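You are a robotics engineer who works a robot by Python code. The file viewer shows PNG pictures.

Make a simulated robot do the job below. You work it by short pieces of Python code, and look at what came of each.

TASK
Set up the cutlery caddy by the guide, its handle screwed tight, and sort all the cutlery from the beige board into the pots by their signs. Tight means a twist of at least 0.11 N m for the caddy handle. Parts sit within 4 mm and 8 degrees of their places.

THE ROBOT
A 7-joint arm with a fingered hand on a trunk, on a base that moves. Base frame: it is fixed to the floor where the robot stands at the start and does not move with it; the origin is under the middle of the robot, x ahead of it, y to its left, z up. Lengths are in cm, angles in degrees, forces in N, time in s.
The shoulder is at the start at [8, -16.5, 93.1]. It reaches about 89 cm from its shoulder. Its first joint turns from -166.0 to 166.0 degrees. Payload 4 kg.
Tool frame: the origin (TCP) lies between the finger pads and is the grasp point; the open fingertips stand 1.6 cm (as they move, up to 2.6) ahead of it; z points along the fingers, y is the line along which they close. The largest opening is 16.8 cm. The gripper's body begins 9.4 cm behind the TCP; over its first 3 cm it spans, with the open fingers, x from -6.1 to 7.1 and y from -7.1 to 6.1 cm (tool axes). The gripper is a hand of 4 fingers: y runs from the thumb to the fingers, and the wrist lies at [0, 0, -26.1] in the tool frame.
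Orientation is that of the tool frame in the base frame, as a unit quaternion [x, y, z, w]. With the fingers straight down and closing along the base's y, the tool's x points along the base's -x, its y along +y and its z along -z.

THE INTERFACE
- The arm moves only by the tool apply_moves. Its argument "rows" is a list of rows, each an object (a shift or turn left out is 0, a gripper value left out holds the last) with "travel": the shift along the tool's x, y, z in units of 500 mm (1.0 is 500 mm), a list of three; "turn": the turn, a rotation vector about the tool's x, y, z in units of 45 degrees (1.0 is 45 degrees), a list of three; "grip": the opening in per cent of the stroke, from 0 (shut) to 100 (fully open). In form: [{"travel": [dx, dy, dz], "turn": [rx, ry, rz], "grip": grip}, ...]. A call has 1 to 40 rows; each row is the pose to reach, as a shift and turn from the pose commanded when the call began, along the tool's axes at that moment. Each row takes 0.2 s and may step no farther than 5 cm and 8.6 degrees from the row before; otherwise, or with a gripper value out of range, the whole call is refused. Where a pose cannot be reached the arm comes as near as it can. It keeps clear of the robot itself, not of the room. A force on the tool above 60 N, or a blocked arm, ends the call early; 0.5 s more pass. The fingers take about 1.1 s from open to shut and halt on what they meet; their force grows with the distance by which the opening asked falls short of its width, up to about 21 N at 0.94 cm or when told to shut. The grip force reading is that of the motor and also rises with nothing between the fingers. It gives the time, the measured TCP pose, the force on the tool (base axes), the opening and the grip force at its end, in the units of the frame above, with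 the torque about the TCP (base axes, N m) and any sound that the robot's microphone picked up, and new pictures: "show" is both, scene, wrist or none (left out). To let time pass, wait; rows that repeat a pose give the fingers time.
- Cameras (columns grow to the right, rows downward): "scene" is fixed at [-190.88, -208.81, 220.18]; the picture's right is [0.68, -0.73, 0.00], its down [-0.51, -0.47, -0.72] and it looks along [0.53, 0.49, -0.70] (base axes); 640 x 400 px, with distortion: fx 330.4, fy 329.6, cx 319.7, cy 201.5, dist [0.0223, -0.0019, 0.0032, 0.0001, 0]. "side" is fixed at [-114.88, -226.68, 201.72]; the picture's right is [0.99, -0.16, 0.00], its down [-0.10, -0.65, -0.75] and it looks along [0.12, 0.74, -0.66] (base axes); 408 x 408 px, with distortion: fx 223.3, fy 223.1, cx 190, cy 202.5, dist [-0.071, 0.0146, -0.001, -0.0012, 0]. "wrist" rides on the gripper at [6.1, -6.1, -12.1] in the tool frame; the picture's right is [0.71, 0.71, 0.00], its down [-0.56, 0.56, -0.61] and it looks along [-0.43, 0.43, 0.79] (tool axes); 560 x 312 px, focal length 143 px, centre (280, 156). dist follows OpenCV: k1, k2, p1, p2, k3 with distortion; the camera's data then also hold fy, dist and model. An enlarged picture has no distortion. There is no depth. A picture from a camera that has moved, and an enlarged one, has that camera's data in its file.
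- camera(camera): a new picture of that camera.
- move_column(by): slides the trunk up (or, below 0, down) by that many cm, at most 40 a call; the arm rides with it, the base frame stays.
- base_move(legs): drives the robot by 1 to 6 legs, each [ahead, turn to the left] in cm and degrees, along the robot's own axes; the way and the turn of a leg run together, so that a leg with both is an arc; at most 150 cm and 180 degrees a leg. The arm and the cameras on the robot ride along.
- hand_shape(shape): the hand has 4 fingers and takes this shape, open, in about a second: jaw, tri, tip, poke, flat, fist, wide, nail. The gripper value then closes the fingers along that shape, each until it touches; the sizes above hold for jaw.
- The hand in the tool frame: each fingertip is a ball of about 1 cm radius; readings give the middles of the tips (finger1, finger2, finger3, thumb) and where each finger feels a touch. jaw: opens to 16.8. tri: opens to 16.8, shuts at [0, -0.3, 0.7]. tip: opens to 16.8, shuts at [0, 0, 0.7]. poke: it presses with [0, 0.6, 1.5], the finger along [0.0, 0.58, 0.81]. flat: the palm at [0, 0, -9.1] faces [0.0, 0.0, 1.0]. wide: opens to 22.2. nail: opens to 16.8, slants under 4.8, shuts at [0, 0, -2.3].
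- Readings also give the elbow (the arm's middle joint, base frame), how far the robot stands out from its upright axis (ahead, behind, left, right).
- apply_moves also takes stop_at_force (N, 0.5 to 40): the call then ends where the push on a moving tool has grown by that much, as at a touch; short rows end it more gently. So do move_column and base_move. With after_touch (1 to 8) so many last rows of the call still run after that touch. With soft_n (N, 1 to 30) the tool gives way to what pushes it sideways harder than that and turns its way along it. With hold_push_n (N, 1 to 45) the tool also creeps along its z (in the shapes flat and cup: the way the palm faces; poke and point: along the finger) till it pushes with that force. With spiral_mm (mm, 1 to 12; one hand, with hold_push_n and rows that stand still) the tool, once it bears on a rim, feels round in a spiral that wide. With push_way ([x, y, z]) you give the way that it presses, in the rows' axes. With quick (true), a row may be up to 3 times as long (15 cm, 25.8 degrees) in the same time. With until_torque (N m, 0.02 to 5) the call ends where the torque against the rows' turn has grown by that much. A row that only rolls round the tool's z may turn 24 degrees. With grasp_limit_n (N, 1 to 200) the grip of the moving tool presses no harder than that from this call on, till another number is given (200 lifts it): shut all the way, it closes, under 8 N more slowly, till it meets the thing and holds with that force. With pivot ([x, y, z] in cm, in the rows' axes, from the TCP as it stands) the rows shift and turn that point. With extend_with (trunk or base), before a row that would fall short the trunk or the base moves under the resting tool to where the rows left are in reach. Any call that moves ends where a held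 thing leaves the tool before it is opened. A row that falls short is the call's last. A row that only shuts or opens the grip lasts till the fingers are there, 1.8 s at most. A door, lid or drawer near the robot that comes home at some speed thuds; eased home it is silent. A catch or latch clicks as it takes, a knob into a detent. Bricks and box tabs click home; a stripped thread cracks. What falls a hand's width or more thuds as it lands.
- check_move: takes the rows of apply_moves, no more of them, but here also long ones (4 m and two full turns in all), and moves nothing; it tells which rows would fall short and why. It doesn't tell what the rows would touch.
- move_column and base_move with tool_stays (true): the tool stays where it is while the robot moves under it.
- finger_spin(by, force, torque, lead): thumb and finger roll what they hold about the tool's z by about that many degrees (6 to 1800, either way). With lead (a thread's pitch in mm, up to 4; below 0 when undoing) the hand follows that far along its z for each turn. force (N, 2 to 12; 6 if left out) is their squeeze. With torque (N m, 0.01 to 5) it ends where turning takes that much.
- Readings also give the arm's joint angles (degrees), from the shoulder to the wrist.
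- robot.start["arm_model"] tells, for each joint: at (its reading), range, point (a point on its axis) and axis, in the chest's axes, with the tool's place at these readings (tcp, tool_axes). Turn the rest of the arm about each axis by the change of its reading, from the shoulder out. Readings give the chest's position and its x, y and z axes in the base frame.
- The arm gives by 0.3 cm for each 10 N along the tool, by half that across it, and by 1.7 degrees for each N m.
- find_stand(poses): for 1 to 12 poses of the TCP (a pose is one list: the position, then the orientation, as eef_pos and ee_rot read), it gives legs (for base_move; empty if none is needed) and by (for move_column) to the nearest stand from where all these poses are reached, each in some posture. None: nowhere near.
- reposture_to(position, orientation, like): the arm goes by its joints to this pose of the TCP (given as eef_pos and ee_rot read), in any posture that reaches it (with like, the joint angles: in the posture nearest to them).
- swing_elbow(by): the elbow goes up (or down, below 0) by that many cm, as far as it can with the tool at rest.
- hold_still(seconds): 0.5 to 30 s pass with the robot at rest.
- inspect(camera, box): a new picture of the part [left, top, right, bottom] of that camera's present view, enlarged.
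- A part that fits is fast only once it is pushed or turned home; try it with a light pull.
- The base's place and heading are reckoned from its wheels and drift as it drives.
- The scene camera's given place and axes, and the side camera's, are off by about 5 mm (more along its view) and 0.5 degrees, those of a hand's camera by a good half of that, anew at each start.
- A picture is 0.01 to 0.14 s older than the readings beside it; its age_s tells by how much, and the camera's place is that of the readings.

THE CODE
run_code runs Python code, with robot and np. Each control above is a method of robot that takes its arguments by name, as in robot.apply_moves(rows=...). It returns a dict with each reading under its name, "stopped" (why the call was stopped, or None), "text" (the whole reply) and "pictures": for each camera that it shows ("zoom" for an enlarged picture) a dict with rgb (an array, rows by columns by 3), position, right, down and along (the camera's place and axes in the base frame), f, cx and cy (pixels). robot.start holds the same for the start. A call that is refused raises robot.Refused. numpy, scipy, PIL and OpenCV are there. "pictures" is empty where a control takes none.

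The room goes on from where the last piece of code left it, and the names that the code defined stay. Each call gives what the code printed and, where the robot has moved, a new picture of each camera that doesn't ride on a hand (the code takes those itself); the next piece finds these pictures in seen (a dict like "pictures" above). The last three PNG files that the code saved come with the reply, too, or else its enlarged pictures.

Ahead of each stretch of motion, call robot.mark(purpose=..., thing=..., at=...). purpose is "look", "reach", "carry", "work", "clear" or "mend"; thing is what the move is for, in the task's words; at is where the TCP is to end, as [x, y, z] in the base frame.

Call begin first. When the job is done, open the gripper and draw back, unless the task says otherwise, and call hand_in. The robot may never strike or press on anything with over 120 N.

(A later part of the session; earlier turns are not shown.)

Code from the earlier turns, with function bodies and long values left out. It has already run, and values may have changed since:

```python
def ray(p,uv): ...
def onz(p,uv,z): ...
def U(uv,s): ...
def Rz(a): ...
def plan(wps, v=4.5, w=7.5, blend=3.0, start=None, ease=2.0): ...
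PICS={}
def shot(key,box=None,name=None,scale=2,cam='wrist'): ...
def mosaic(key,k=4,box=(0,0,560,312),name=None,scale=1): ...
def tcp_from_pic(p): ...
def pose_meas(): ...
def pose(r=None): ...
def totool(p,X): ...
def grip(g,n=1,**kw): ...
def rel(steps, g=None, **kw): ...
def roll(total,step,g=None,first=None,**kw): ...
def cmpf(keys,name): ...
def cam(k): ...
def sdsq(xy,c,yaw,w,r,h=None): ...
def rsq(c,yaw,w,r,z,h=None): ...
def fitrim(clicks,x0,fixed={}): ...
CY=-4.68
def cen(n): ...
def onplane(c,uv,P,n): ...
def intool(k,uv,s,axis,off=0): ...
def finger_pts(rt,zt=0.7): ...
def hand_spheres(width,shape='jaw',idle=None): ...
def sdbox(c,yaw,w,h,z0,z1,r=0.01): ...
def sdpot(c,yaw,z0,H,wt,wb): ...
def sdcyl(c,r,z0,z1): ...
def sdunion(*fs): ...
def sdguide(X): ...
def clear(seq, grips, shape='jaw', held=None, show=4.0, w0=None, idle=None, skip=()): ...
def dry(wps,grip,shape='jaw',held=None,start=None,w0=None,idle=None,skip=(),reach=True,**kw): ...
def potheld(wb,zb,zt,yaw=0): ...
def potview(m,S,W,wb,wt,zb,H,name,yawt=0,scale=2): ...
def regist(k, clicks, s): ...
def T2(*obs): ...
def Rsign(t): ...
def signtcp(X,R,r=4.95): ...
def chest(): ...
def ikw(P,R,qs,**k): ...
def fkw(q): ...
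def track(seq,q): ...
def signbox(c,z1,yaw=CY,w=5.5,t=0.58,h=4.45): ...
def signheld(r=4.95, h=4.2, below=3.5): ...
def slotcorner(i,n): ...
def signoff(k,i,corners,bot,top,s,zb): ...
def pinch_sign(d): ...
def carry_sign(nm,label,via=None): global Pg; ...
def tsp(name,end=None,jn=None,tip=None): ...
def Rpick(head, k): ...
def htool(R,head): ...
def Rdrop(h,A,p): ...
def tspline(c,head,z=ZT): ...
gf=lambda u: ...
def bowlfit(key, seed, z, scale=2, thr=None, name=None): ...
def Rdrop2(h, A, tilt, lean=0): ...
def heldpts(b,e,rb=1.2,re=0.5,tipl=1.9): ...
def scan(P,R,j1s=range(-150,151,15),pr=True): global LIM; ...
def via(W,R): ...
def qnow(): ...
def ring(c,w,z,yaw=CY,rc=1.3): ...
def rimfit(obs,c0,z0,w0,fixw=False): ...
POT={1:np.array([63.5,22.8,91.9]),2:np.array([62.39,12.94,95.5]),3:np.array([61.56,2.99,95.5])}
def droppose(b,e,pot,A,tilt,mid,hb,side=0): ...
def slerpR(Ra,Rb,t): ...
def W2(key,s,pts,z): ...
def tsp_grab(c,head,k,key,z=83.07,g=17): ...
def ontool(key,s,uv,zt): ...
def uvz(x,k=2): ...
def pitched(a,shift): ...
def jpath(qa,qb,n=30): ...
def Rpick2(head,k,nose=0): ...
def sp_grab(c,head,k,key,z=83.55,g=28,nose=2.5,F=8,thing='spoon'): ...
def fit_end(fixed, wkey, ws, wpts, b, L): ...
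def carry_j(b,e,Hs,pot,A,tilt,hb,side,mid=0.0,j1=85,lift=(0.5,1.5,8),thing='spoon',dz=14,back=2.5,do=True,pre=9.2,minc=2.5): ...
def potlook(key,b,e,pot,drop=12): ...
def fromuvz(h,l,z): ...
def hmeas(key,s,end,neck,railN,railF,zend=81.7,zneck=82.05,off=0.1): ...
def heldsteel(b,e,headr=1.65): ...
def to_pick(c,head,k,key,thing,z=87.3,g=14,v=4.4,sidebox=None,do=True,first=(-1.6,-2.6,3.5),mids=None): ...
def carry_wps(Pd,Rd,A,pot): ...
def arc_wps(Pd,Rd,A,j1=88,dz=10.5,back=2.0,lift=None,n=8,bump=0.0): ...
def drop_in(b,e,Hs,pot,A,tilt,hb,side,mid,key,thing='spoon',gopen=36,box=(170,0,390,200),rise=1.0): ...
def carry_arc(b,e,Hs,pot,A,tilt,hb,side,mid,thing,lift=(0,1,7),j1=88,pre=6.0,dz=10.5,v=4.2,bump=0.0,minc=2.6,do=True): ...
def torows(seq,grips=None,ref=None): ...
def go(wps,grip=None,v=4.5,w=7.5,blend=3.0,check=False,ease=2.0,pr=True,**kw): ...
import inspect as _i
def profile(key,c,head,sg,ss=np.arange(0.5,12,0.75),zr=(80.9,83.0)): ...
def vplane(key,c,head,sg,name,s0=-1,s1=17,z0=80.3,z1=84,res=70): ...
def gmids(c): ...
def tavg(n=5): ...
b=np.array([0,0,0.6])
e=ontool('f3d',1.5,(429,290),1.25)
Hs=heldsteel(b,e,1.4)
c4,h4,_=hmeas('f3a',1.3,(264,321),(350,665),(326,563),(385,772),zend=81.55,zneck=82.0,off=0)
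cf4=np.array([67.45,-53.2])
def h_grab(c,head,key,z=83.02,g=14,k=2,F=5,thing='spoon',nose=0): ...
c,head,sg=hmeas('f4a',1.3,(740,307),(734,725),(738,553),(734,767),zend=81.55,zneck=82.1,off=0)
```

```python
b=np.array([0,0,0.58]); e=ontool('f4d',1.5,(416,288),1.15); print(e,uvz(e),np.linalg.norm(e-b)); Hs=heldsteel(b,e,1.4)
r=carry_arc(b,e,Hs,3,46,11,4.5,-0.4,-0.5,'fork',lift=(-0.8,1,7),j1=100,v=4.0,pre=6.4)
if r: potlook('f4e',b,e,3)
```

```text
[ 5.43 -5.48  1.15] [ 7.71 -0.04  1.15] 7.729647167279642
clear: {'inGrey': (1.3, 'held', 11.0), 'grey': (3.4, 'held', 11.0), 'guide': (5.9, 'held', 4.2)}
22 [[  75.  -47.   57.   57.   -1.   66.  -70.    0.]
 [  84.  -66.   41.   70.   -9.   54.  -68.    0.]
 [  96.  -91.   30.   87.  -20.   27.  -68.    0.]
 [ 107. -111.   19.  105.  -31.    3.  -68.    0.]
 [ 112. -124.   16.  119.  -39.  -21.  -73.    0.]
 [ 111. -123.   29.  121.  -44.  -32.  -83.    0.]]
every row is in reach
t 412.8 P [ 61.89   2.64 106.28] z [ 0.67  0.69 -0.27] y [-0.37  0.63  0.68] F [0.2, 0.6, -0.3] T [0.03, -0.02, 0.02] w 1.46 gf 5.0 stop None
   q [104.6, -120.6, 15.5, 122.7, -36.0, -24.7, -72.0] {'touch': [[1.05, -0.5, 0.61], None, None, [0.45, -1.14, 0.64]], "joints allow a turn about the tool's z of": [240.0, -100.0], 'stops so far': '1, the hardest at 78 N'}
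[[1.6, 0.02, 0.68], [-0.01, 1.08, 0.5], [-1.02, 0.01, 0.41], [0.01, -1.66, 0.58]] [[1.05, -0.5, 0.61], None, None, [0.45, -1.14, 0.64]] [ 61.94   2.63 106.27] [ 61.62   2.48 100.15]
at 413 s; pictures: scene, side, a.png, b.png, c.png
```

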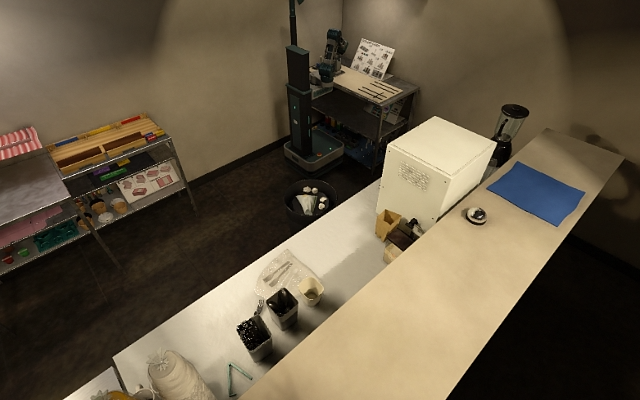

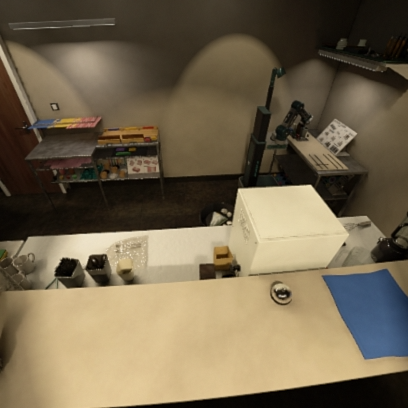

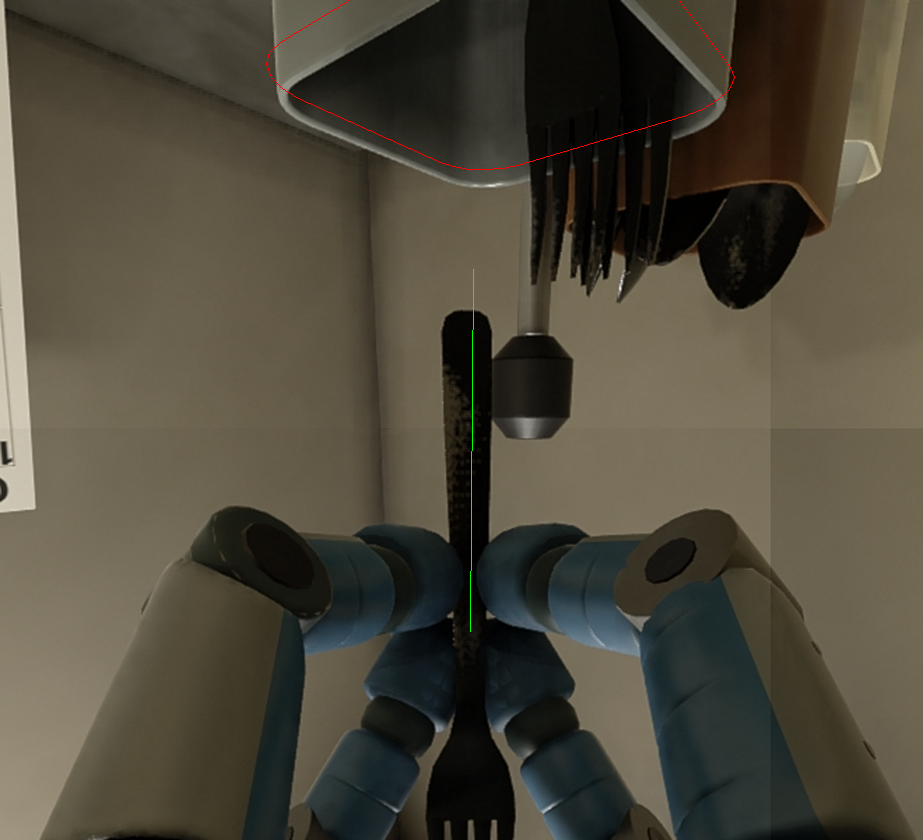

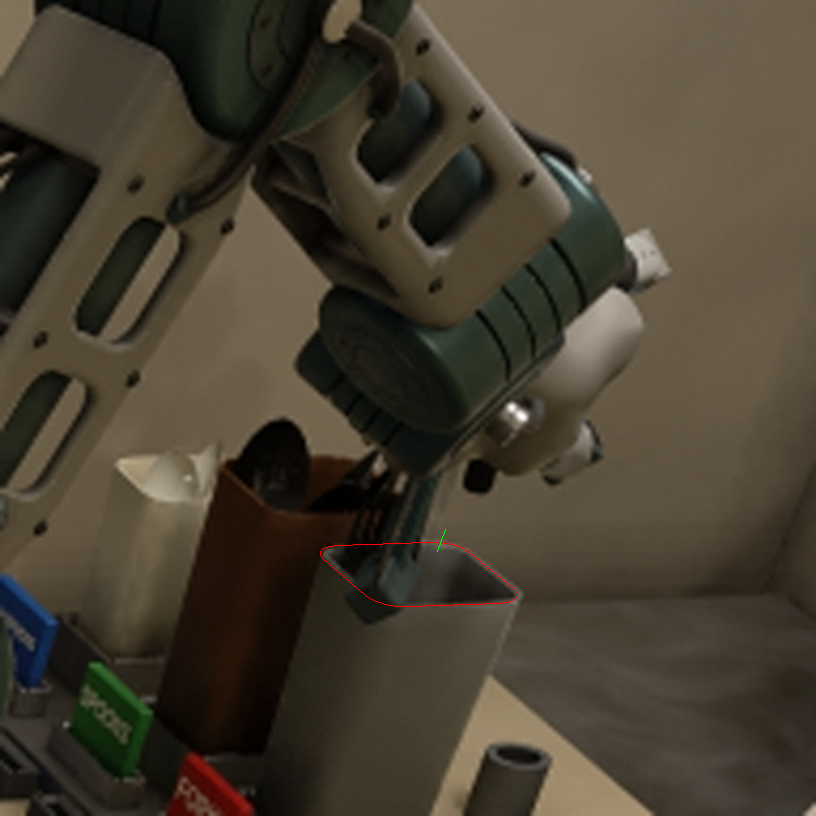

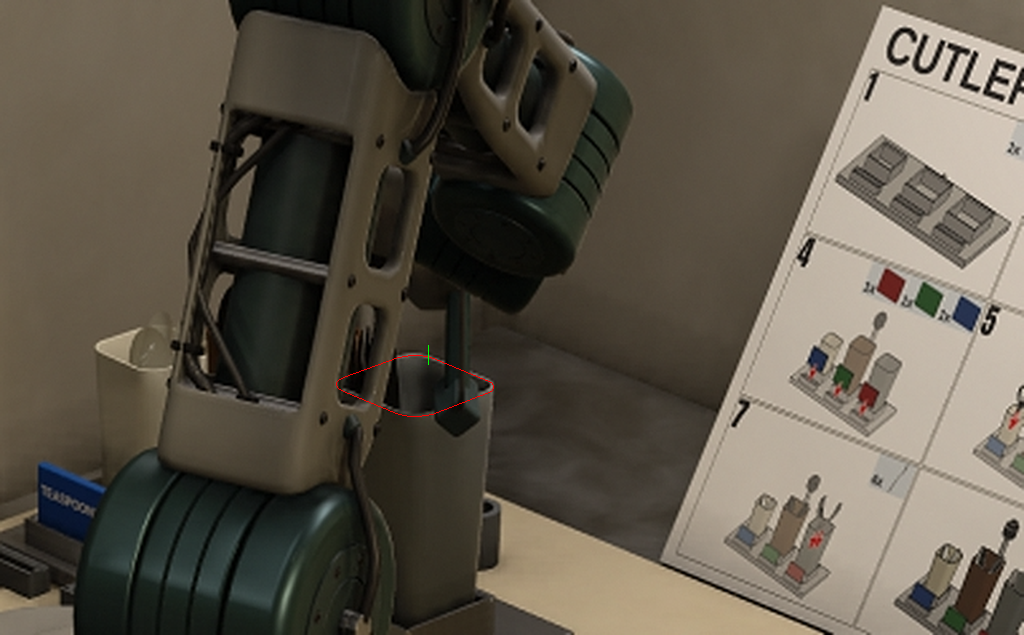

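```python
def tri2(a,b_):
    A=np.zeros((3,3));B=np.zeros(3)
    for o,d in(a,b_):
        d=d/np.linalg.norm(d);M=np.eye(3)-np.outer(d,d);A+=M;B+=M@o
    X=np.linalg.solve(A,B); return X,[np.linalg.norm(np.cross(X-o,d/np.linalg.norm(d))) for o,d in(a,b_)]
P,R=pose()
X,err=tri2(ray(cam('f4e'),U((467,311),1.4)),ray(cam('f4es'),U((477,491),2))); print(X,err,Rz(CY).T@(X-POT[3]),uvz(R.T@(X-P)))
# same for the last fork as a check
Pp,Rp_=PICS['f3e']['tcp']; X3,err=tri2(ray(cam('f3e'),U((480,271),1.4)),ray(cam('f3es'),U((445,524),2))); print(X3,err,Rz(CY).T@(X3-POT[3]),uvz(Rp_.T@(X3-Pp)))
for zt in(2.5,3,3.5,4): 
    ee=ontool('f4e',1.4,(467,311),zt); print(zt,uvz(ee),np.linalg.norm(ee-[0.8,-0.8,0.62]))
mosaic('f4e2',k=3,box=(190,60,370,300),name='a.png',scale=1.4)
```

```text
[63.58  3.97 98.71] [np.float64(0.1449185722541928), np.float64(0.14491857225419005)] [1.93 1.14 3.21] [ 6.71 -0.25  4.06]
[59.96  0.73 98.85] [np.float64(0.2641735385042618), np.float64(0.2641735385042392)] [-1.41 -2.38  3.35] [ 7.84 -0.17 -0.05]
2.5 [ 6.85 -0.11  2.5 ] 6.020796457065506
3 [ 6.78 -0.11  3.  ] 6.13323384255109
3.5 [ 6.72 -0.11  3.5 ] 6.284278197636489
4 [ 6.65 -0.1   4.  ] 6.471226720726024
at 413 s; pictures: a.png
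```

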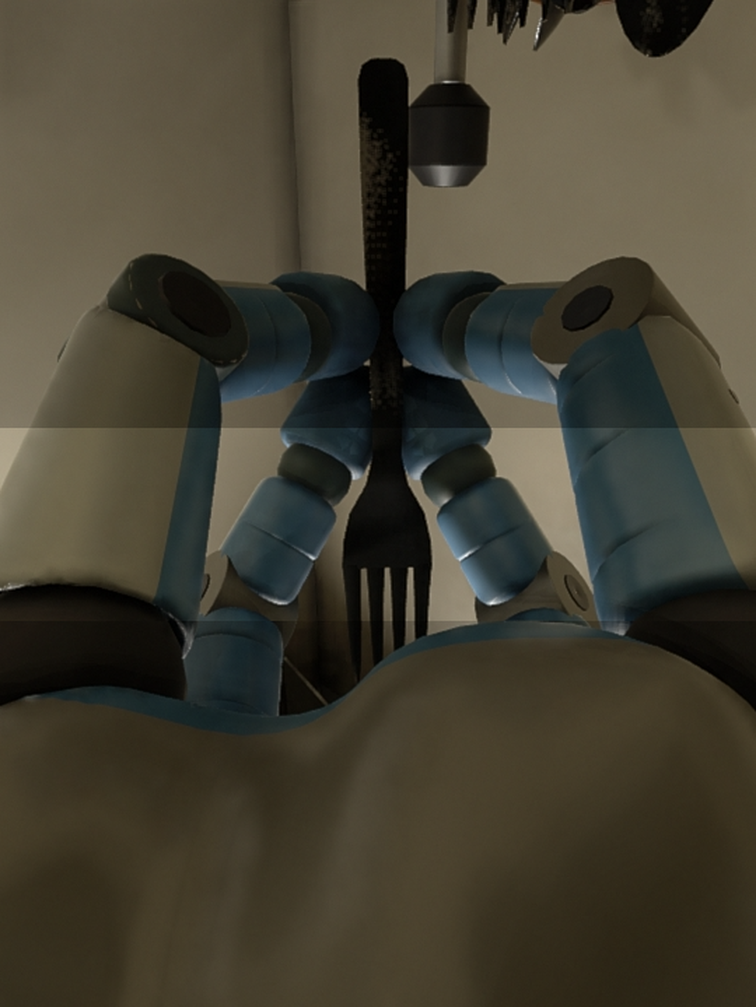

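```python
b=np.array([0.78,-0.82,0.62]); e=ontool('f4e',1.4,(467,311),4.35); Hs=heldsteel(b,e,1.4); print(uvz(e),np.linalg.norm(e-b))
P,R=pose(); print('now end',Rz(CY).T@(P+R@e-POT[3]))
Pd,Rd=droppose(b,e,3,46,-2,0.0,3.6,side=-0.6); print(Pd,Rd[:,2],P)
wps=[(0.35*P+0.65*Pd+[0,0,1.6],slerpR(R,Rd,0.8)),(Pd,Rd)]
seq=plan(wps,v=1.6,w=5,blend=1.5) if 'w' in _i.signature(plan).parameters else plan(wps,v=1.6,blend=1.5)
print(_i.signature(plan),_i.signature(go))
clear(seq,[10]*len(seq),held=Hs[9:],show=4,skip=('inGrey',))
for p_,r_,_ in seq: print(np.round(Rz(CY).T@(p_+r_@e-POT[3]),1),np.round(Rz(CY).T@(p_+r_@b-POT[3]),1))
print(np.round(track(seq,qnow()))); print(robot.check_move(rows=torows(seq))['text'][:200])
clear([(Pd,Rd,0),(Pd+[0,0,1],Rd,1)],[36,36],w0=6.1,show=4,skip=('inGrey',))
```

```text
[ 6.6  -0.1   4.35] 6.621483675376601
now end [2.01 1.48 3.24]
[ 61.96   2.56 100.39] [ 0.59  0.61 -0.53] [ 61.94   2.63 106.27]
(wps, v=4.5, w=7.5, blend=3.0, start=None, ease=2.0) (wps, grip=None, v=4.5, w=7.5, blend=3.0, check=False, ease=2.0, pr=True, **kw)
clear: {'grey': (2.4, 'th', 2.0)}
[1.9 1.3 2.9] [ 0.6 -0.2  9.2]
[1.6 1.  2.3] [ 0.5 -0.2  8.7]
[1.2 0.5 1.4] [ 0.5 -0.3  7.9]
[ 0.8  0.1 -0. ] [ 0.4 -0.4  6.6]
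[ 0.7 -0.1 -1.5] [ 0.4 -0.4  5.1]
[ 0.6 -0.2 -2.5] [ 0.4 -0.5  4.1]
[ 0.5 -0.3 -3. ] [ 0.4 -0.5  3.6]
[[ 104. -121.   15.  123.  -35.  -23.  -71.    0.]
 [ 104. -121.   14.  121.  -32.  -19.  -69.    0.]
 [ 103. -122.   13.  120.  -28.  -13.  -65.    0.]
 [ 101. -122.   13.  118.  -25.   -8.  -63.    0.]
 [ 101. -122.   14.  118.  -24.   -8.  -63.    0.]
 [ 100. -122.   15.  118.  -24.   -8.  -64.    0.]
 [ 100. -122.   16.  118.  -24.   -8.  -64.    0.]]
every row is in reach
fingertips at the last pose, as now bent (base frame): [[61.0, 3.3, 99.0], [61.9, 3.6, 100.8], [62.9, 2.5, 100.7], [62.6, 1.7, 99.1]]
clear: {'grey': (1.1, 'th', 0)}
at 413 s; pictures: scene, side
```

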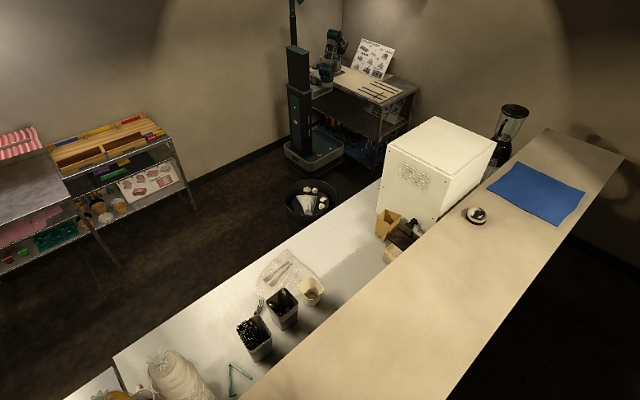

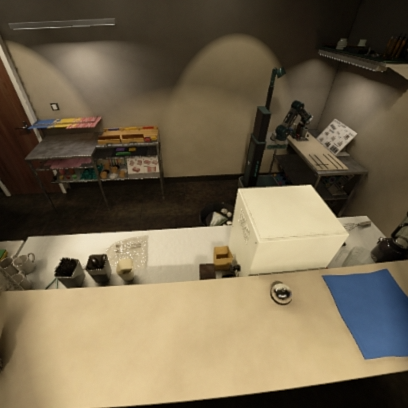

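```python
robot.mark(purpose='carry',thing='fork',at=Pd.tolist())
r=go(wps,v=1.6,w=5,blend=1.5); print(r['fingertips'],r.get('touch'))
mosaic('f4g',k=3,box=(170,0,390,260),name='a.png',scale=1.3); shot('f4gs',[298,114,314,130],'b.png',scale=2,cam='side')
```

```text
t 414.8 P [ 61.99   2.6  100.47] z [ 0.58  0.61 -0.54] y [-0.23  0.76  0.61] F [0.2, 0.5, 0.3] T [0.05, 0.05, -0.01] w 1.45 gf 5.1 stop None
   q [95.6, -118.8, 13.9, 120.6, -23.0, -8.2, -62.9] {'touch': [[1.08, -0.52, 0.7], None, None, [0.49, -1.02, 0.57]], "joints allow a turn about the tool's z of": [230.0, -110.0], 'stops so far': '1, the hardest at 78 N'}
[[1.6, 0.02, 0.68], [-0.01, 1.08, 0.5], [-1.02, 0.01, 0.41], [0.01, -1.66, 0.58]] [[1.08, -0.52, 0.7], None, None, [0.49, -1.02, 0.57]]
at 415 s; pictures: scene, side, a.png, b.png
```

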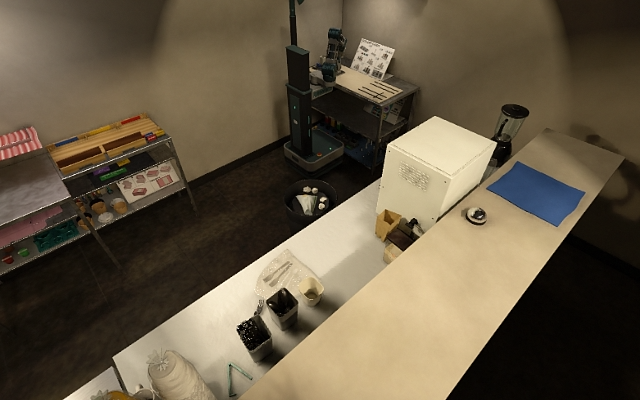

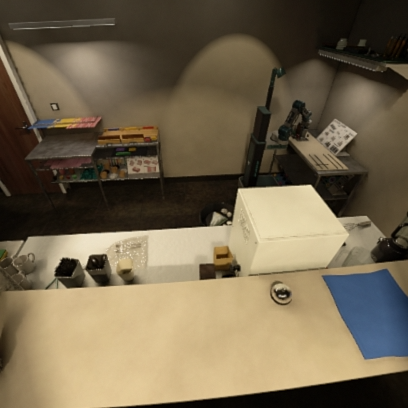

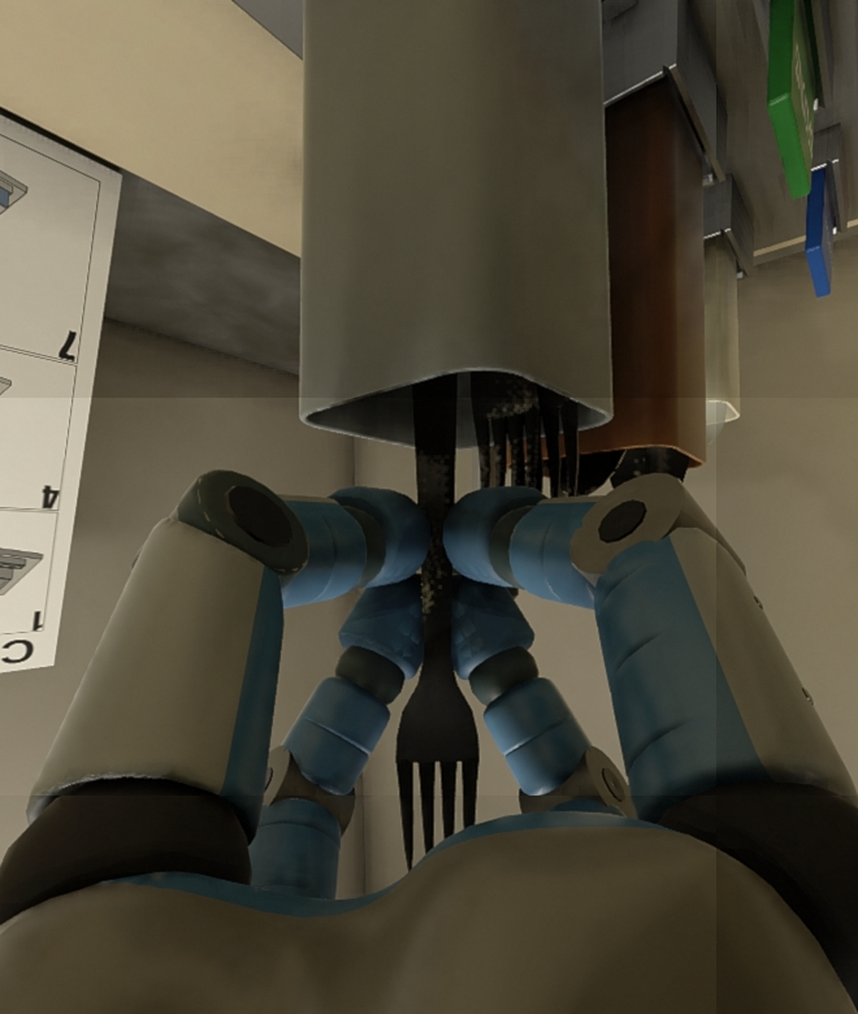

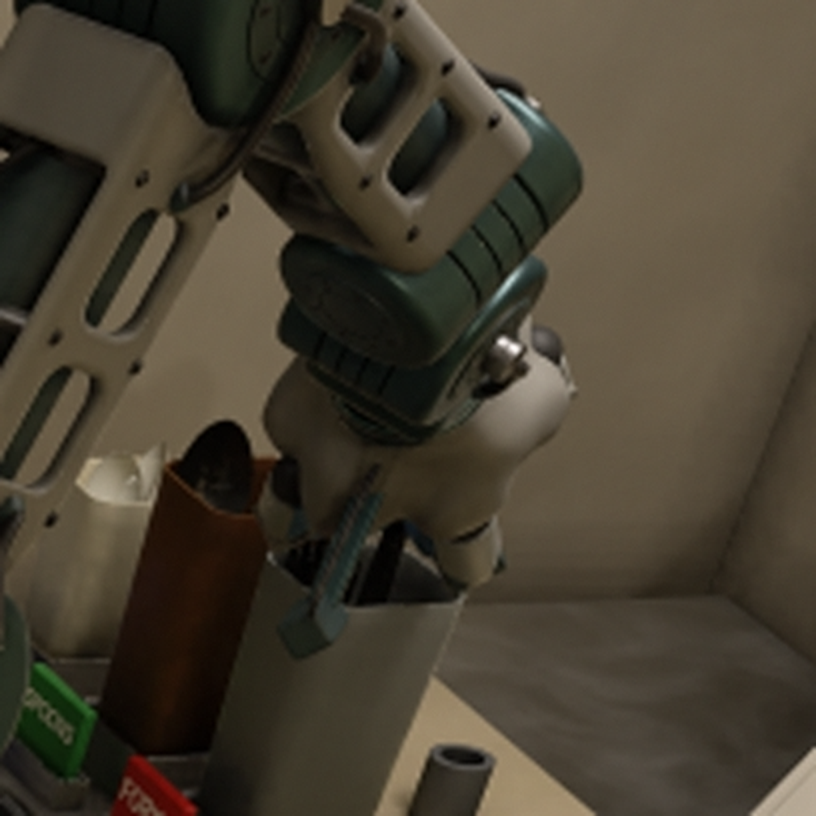

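```python
robot.mark(purpose='clear',thing='fork',at=(Pd+[0,0,1.0]).tolist())
r=rel([(0,0,0.05),(0,0,0.5),(0,0,1.0),(0,0,1.0)],g=36,grasp_limit_n=200); print(r['fingertips'],r.get('touch'))
mosaic('f4h',k=3,box=(170,0,390,260),name='a.png',scale=1.3); shot('f4hs',[298,114,314,130],'b.png',scale=2,cam='side')
```

```text
t 416.8 P [ 61.82   2.55 101.36] z [ 0.58  0.61 -0.54] y [-0.24  0.76  0.61] F [0.6, -0.6, 0.0] T [-0.01, 0.01, -0.02] w 5.95 gf 0.0 stop None
   q [95.5, -118.7, 12.4, 120.4, -22.9, -6.6, -62.2] {"joints allow a turn about the tool's z of": [230.0, -110.0], 'heard': 'thud', 'stops so far': '1, the hardest at 78 N'}
[[4.03, -0.03, 0.74], [0.04, 3.89, 0.75], [-3.85, 0.0, 0.58], [0.02, -4.03, 0.7]] None
at 417 s; pictures: scene, side, a.png, b.png
```

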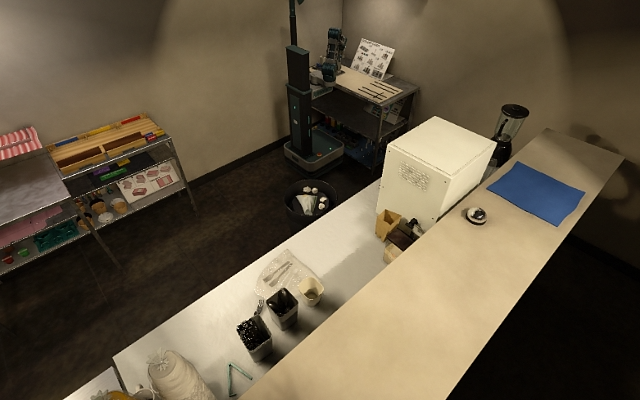

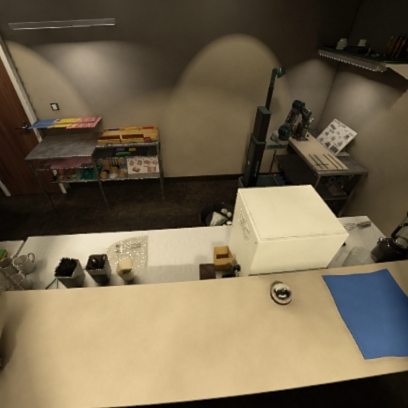

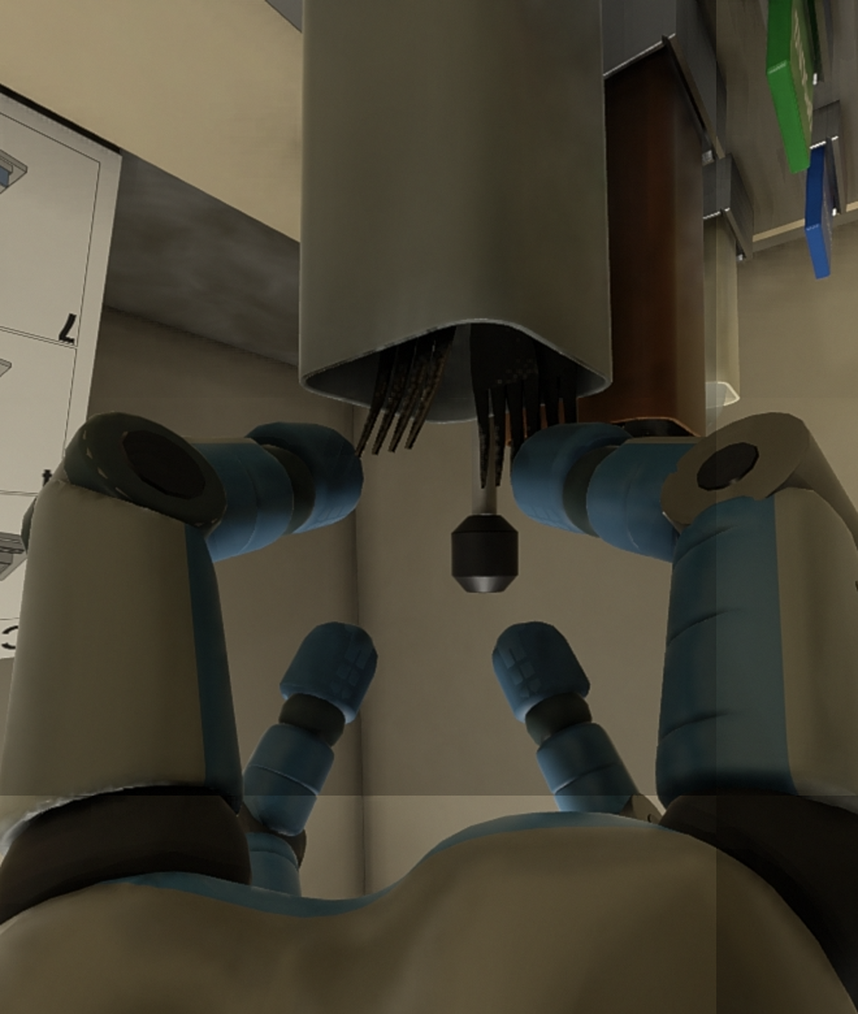

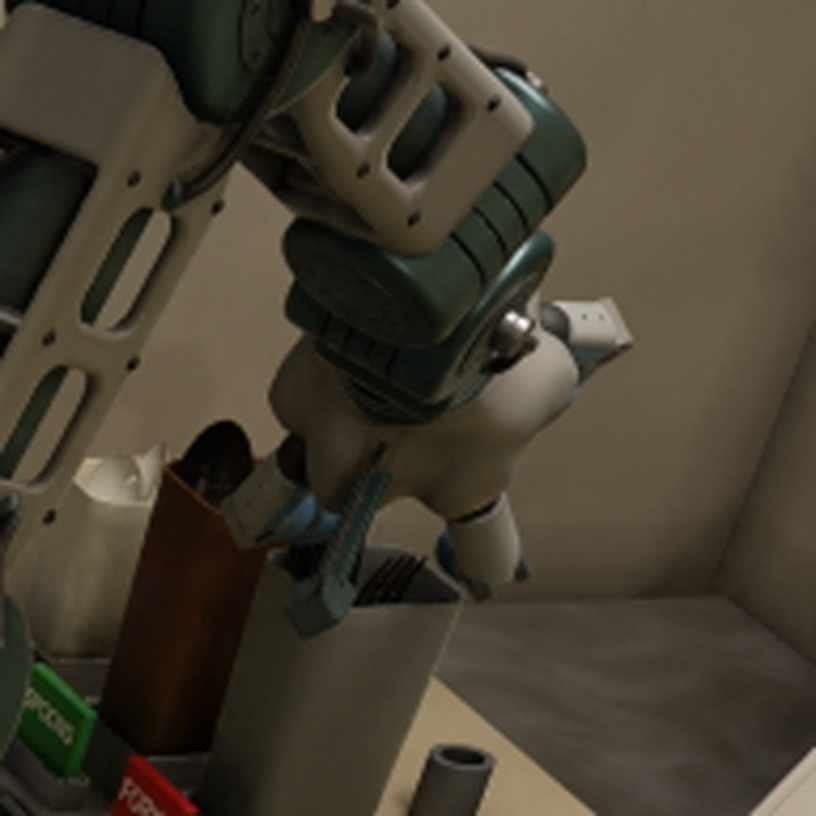

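```python
cf2=np.array([50.05,-56.6])
print(onz(cam('f4a'),U((486,211),1.3),81.55), onz(cam('f4a'),U((442,0),1.3),81.8))
to_pick(cf2,176.0,0,'f2a','fork',first=(-1.0,-1.6,3.6),mids=[(np.array([59.5,-15,105.]),0.35),(np.array([52.5,-46,96.]),0.86)],do=False)
```

```text
[ 57.98 -56.96  81.55] [ 55.36 -56.84  81.8 ]
clear: {'inGrey': (1.2, 'th', 0.3), 'grey': (3.3, 'th', 0.3)}
18 rows; every row is in reach
[[  97. -118.    6.  120.  -23.    3.  -59.    0.]
 [ 103. -101.    1.  112.  -29.   34.  -53.    0.]
 [ 106.  -86.    9.  105.  -28.   49.  -58.    0.]
 [ 103.  -71.   23.   92.  -13.   61.  -71.    0.]
 [ 100.  -63.   39.   83.    0.   59.  -83.    0.]]
not moved
at 417 s; pictures: scene, side
```

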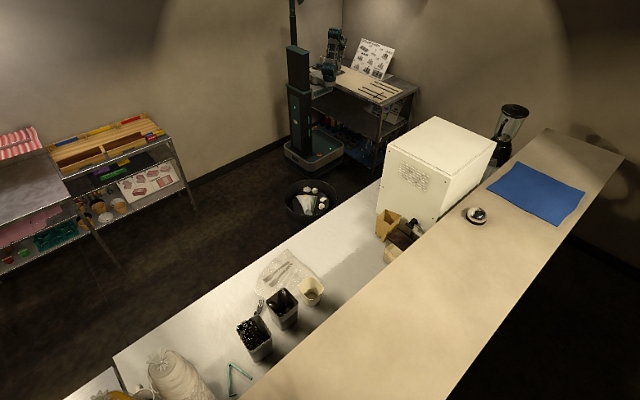

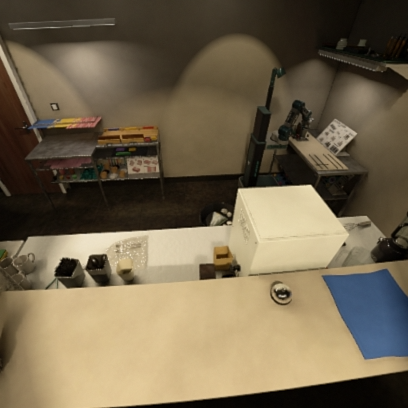

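```python
cf2=np.array([50.2,-56.5])
to_pick(cf2,176.5,0,'f2a','fork',first=(-1.0,-1.6,3.6),mids=[(np.array([59.5,-15,105.]),0.35),(np.array([52.5,-46,96.]),0.86)])
shot('f2pot',[296,114,314,132],'b.png',scale=2,cam='side'); shot('f2potc',[324,46,352,72],'c.png',scale=1.6,cam='scene')
```

```text
clear: {'inGrey': (1.2, 'th', 0.3), 'grey': (3.3, 'th', 0.3)}
18 rows; every row is in reach
[[  97. -117.    6.  120.  -23.    3.  -59.    0.]
 [ 103. -101.    1.  112.  -29.   34.  -53.    0.]
 [ 106.  -86.    9.  105.  -28.   49.  -59.    0.]
 [ 103.  -71.   23.   92.  -13.   61.  -71.    0.]
 [ 100.  -63.   39.   83.    0.   59.  -83.    0.]]
t 420.8 P [ 50.02 -56.18  87.29] z [-0.  0. -1.] y [0.75 0.66 0.  ] F [0.7, 0.0, 0.7] T [0.03, -0.01, 0.01] w 2.27 gf 0.1 stop None
   q [99.2, -61.8, 37.9, 84.0, -0.1, 58.3, -82.6] {"joints allow a turn about the tool's z of": [260.0, -90.0], 'stops so far': '1, the hardest at 78 N'}
[ 49.97 -56.23  87.34] [[2.18, -0.03, 0.68], [0.02, 2.06, 0.74], [-2.22, -0.04, 0.73], [0.04, -2.09, 0.7]]
at 421 s; pictures: scene, side, a.png, b.png, c.png
```

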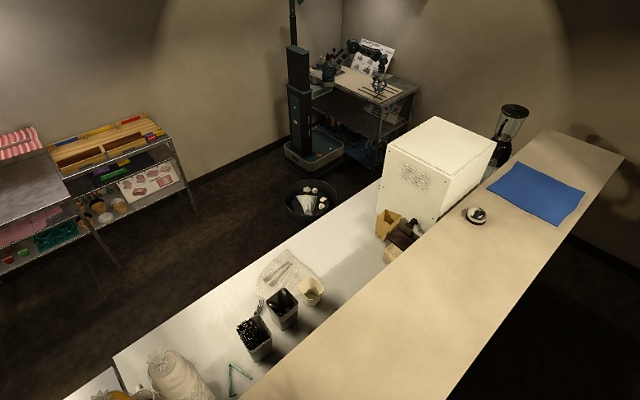

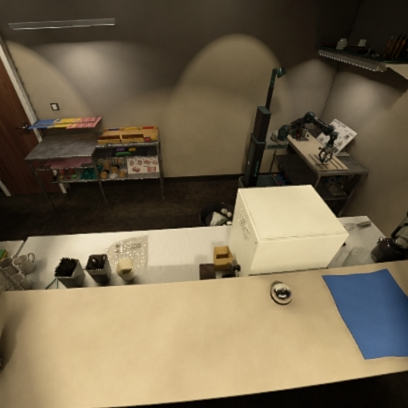

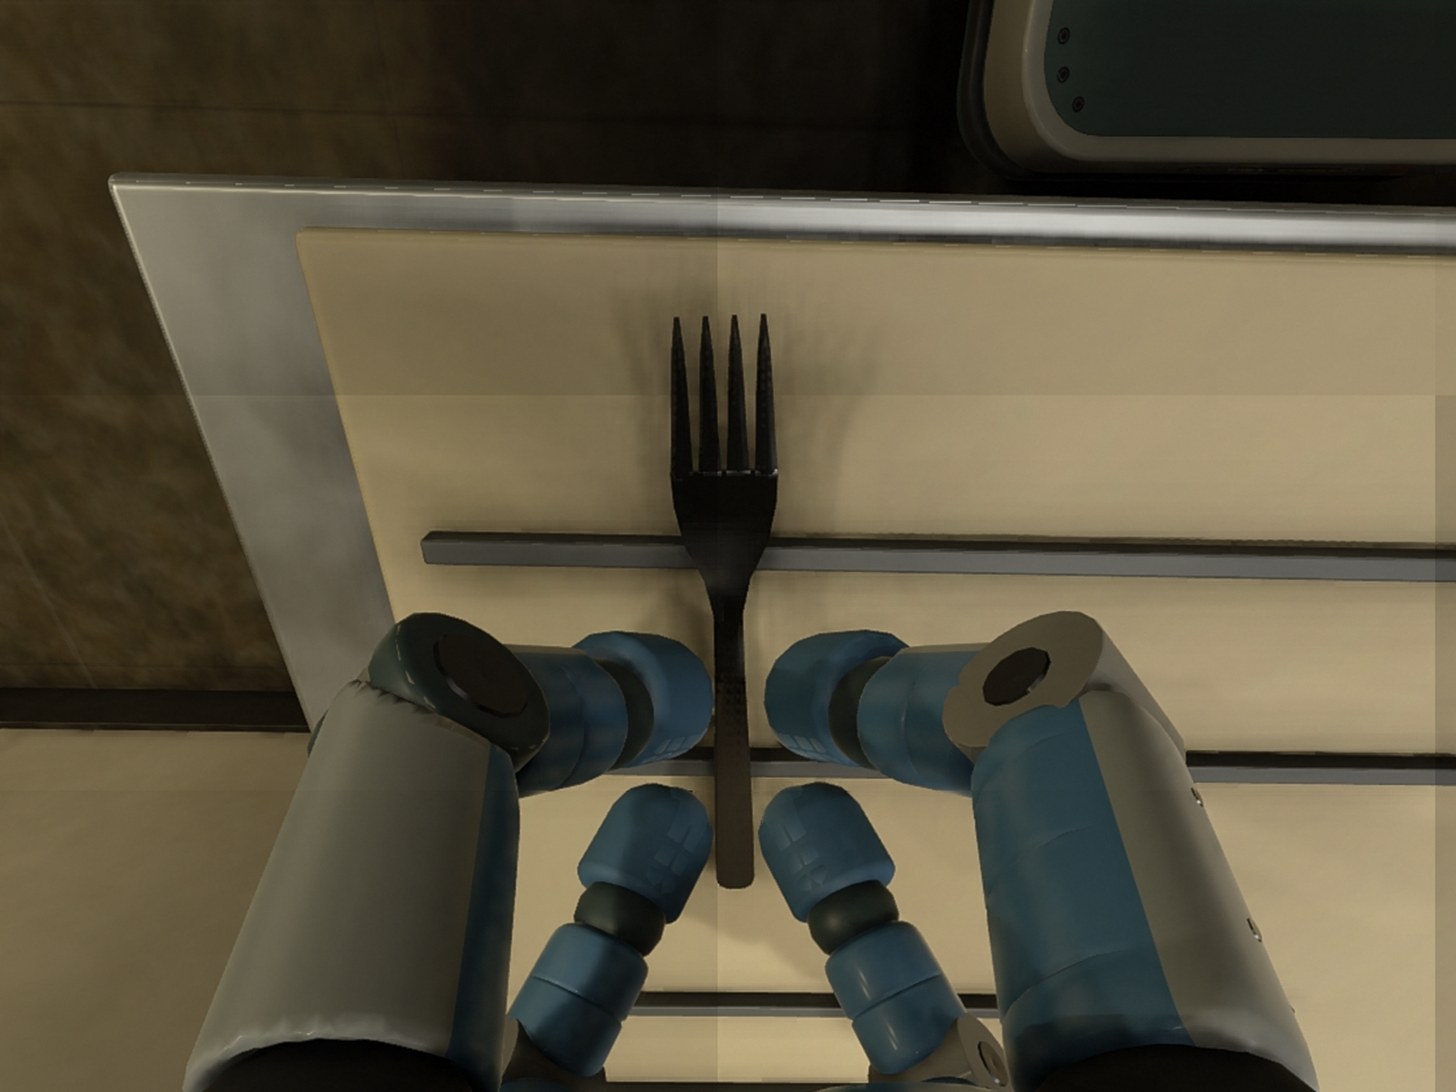

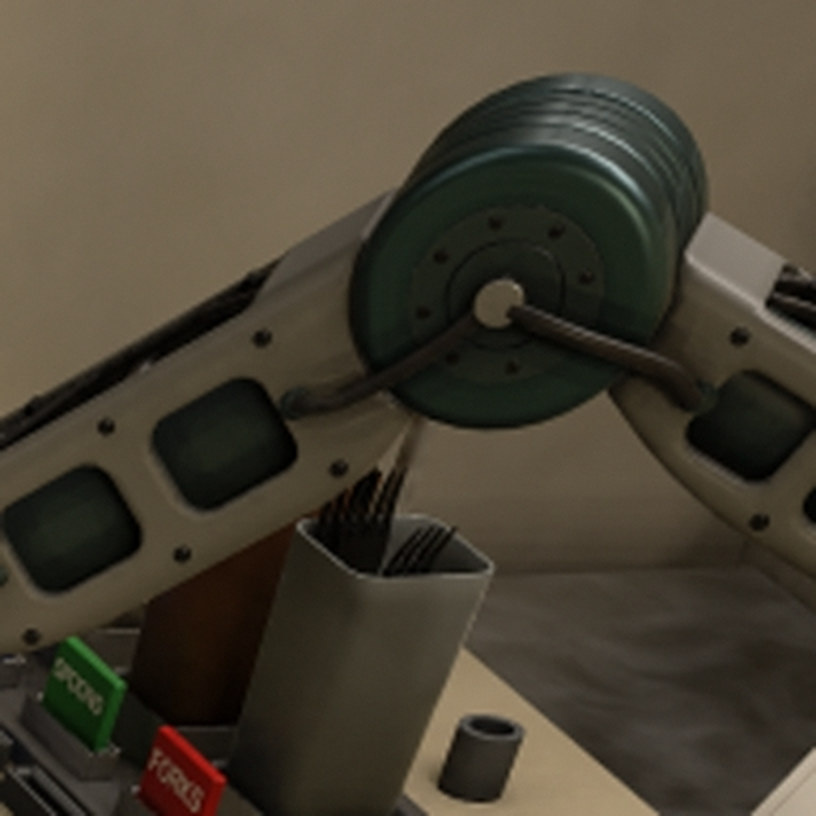

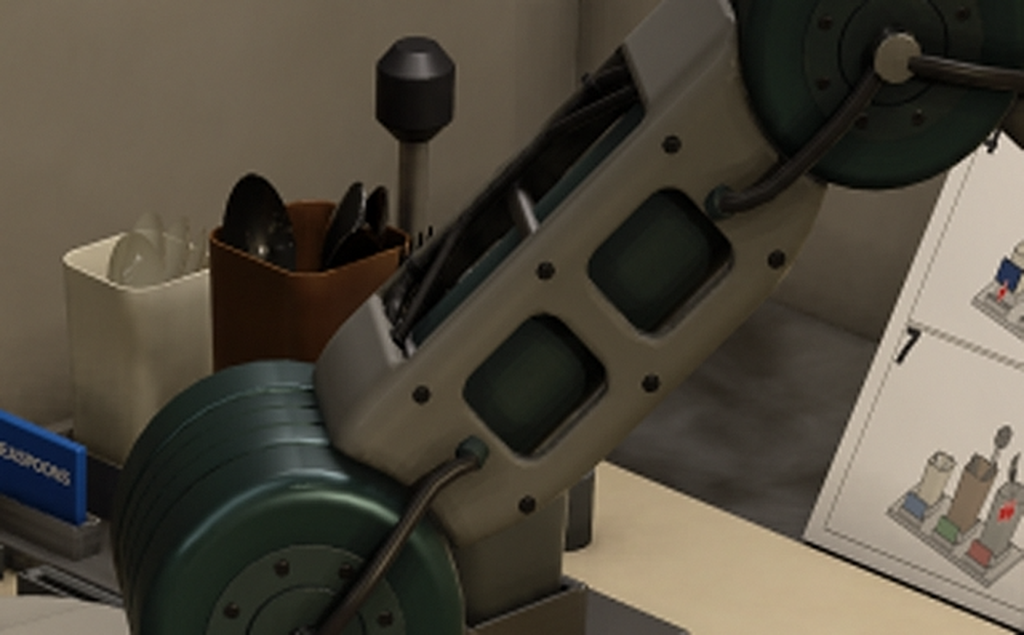

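```python
c,head,sg=hmeas('f2a',1.3,(735,886),(729,615),(733,769),(726,558),zend=81.55,zneck=82.1,off=-0.05)
print(c)
r=h_grab(c,head,'f2d',k=0,thing='fork',z=83.06)
```

```text
end [ 57.77 -56.67  81.55] neck s 9.46 rails 4.6 10.66 grasp s 7.58 head 177.8
[ 50.2  -56.38]
t 422.6 P [ 50.19 -56.6   83.  ] z [ 0.01 -0.   -1.  ] y [0.74 0.68 0.  ] F [-0.1, -0.3, 0.0] T [0.04, 0.02, 0.02] w 2.27 gf 0.1 stop None
   q [98.9, -61.4, 42.7, 85.2, 0.0, 51.8, -84.2] {"joints allow a turn about the tool's z of": [260.0, -90.0], 'stops so far': '1, the hardest at 78 N'}
[ 50.19 -56.66  83.07] [ 50.2  -56.38  83.06] [[2.18, -0.03, 0.68], [0.02, 2.06, 0.74], [-2.22, -0.04, 0.73], [0.04, -2.09, 0.7]] None
t 423.7 P [ 50.26 -56.5   83.02] z [ 0.01 -0.   -1.  ] y [0.74 0.68 0.  ] F [-0.1, -0.4, 0.0] T [0.01, 0.02, 0.0] w 1.42 gf 4.8 stop None
   q [99.0, -61.6, 42.5, 85.5, 0.0, 51.7, -84.1] {'mean force': [-0.63, 0.01, 1.09], 'touch': [[1.07, -0.55, 0.5], [-0.44, 1.09, 0.57], [-1.26, 0.46, 0.64], [0.5, -0.99, 0.47]], "joints allow a turn about the tool's z of": [260.0, -90.0], 'stops so far': '1, the hardest at 78 N'}
[ 50.12 -56.57  83.06] [[1.62, -0.03, 0.61], [-0.05, 1.56, 0.66], [-1.64, -0.06, 0.63], [-0.06, -1.44, 0.59]] [[1.07, -0.55, 0.5], [-0.44, 1.09, 0.57], [-1.26, 0.46, 0.64], [0.5, -0.99, 0.47]]
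at 424 s; pictures: scene, side, a.png
```

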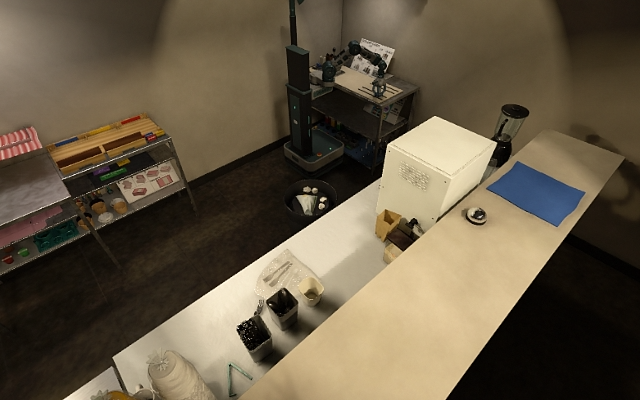

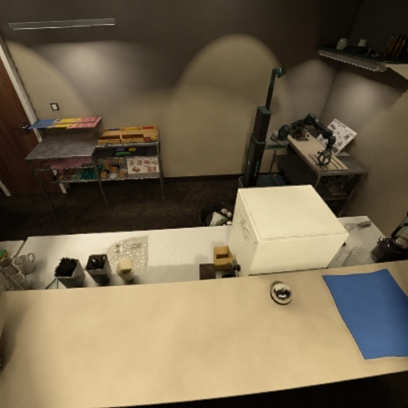

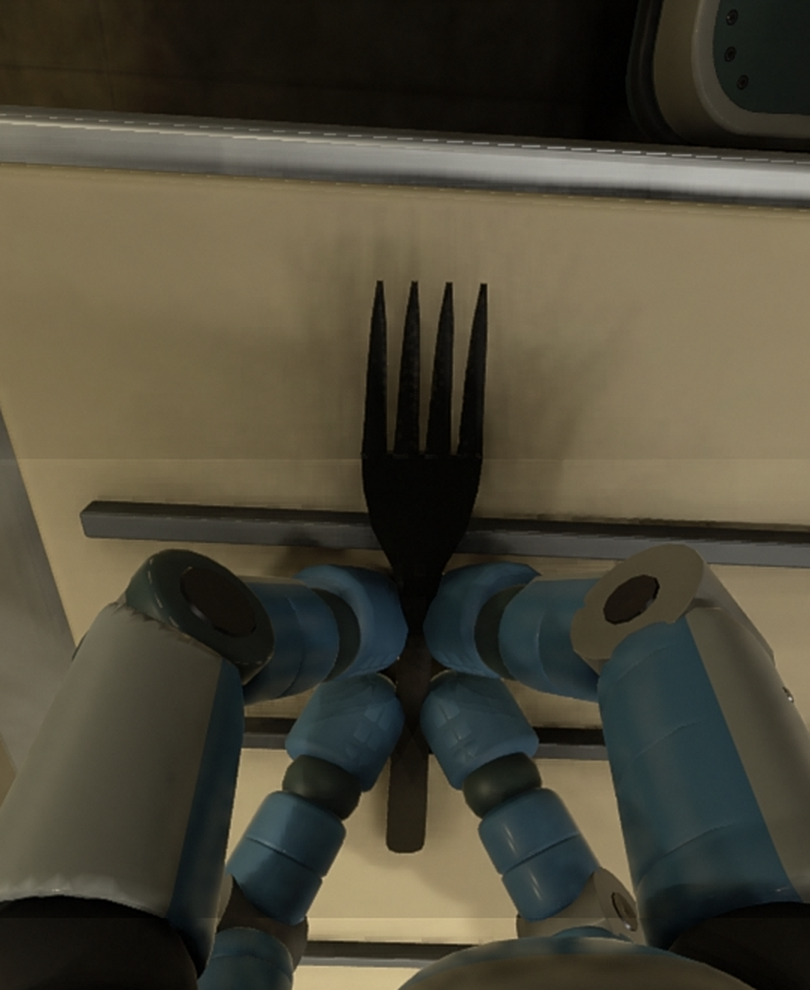

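```python
b=np.array([0,0,0.56]); e=ontool('f2d',1.5,(405,851),1.2); print(e,uvz(e),np.linalg.norm(e-b)); Hs=heldsteel(b,e,1.4)
r=carry_arc(b,e,Hs,3,44,9,4.9,0.0,-0.2,'fork',lift=(0.8,1,7),j1=100,v=4.0,pre=6.2,do=False)
```

```text
[-5.13  4.91  1.2 ] [-7.09 -0.15  1.2 ] 7.125381854231149
clear: {'inGrey': (2.1, 'held', 11.0), 'grey': (4.1, 'held', 11.0)}
29 [[  98.  -62.   36.   85.   -0.   59.  -82.    0.]
 [  98.  -75.   26.   96.   -9.   40.  -33.    0.]
 [  98.  -87.   18.  107.  -16.   21.   12.    0.]
 [  98.  -99.   11.  116.  -23.    4.   52.    0.]
 [  99. -110.    6.  124.  -28.  -11.   88.    0.]
 [  99. -119.   10.  129.  -32.  -29.  109.    0.]
 [  97. -116.   23.  131.  -39.  -41.   98.    0.]]
every row is in reach
not moved
at 424 s; pictures: scene, side
```

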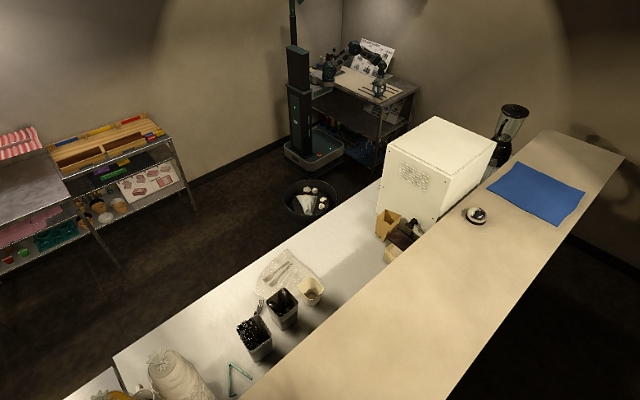

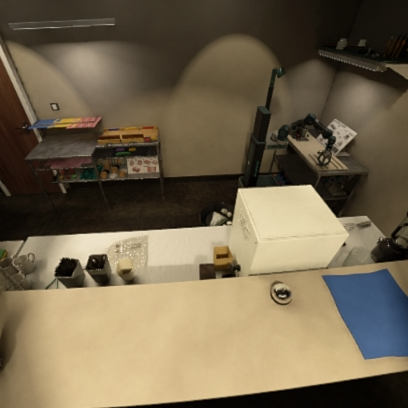

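```python
tips=[]
for uv,uw in(((417,528),(410,449)),((455,530),(359,457))):
    X,er=T2(('f2pot',uv,2),('f4h',uw,1.3)); print('f4 tine',np.round(Rz(CY).T@(X-POT[3]),1),er, np.round(Rz(CY).T@(onz(cam('f2pot'),U(uv,2),97.8)-POT[3]),1)); tips.append(onz(cam('f2pot'),U(uv,2),97.8))
for uv in((408,467),(375,470),(335,487)):
    X=onz(cam('f2pot'),U(uv,2),97.9); print('left tine',np.round(Rz(CY).T@(X-POT[3]),1)); tips.append(X)
tips=np.array(tips); tips=np.vstack([tips,tips[:2].mean(0),tips[3:5].mean(0)])
e=e*np.array([7.55/7.09,7.55/7.09,1.08]); Hs=heldsteel(b,e,1.4)
def tineclear(Pd,Rd,wd,dz):
    S,N=hand_spheres(wd,'jaw',None); X=Pd+[0,0,dz-0.4]+S[:,:3]@Rd.T
    D=np.linalg.norm(X[:,None]-tips[None],axis=2)-S[:,3:4]; return D.min().round(1)
for A in(40,50):
  for hb in(4.8,5.2):
    for mid in(-0.2,-0.7):
      for side in(0,0.4):
        Pd,Rd=droppose(b,e,3,A,10,mid,hb,side=side); print(A,hb,mid,side,tineclear(Pd,Rd,1.4,0),tineclear(Pd,Rd,3.5,0.3),tineclear(Pd,Rd,5.4,1.0))
```

```text
f4 tine [-1.9 -4.1  2.6] [0.08 0.08] [-1.4 -3.5  2.3]
f4 tine [ 0.1 -3.6  2.4] [0.19 0.19] [ 0.1 -3.9  2.3]
left tine [1.2 2.6 2.4]
left tine [-0.4  2.4  2.4]
left tine [-3.   0.8  2.4]
40 4.8 -0.2 0 -0.9 -0.6 -0.7
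40 4.8 -0.2 0.4 -0.8 -0.7 -0.6
40 4.8 -0.7 0 -0.5 -0.9 -0.7
40 4.8 -0.7 0.4 -0.8 -1.0 -0.7
40 5.2 -0.2 0 -0.5 -0.5 -0.4
40 5.2 -0.2 0.4 -0.5 -0.5 -0.2
40 5.2 -0.7 0 -0.3 -0.5 -0.4
40 5.2 -0.7 0.4 -0.5 -0.6 -0.3
50 4.8 -0.2 0 -0.6 -0.6 -0.8
50 4.8 -0.2 0.4 -0.8 -0.9 -0.6
50 4.8 -0.7 0 -0.6 -0.4 -0.5
50 4.8 -0.7 0.4 -0.9 -0.7 -0.4
50 5.2 -0.2 0 -0.3 -0.3 -0.4
50 5.2 -0.2 0.4 -0.5 -0.6 -0.3
50 5.2 -0.7 0 -0.4 -0.2 -0.2
50 5.2 -0.7 0.4 -0.5 -0.4 -0.1
at 424 s; pictures: none, as the robot has not moved
```

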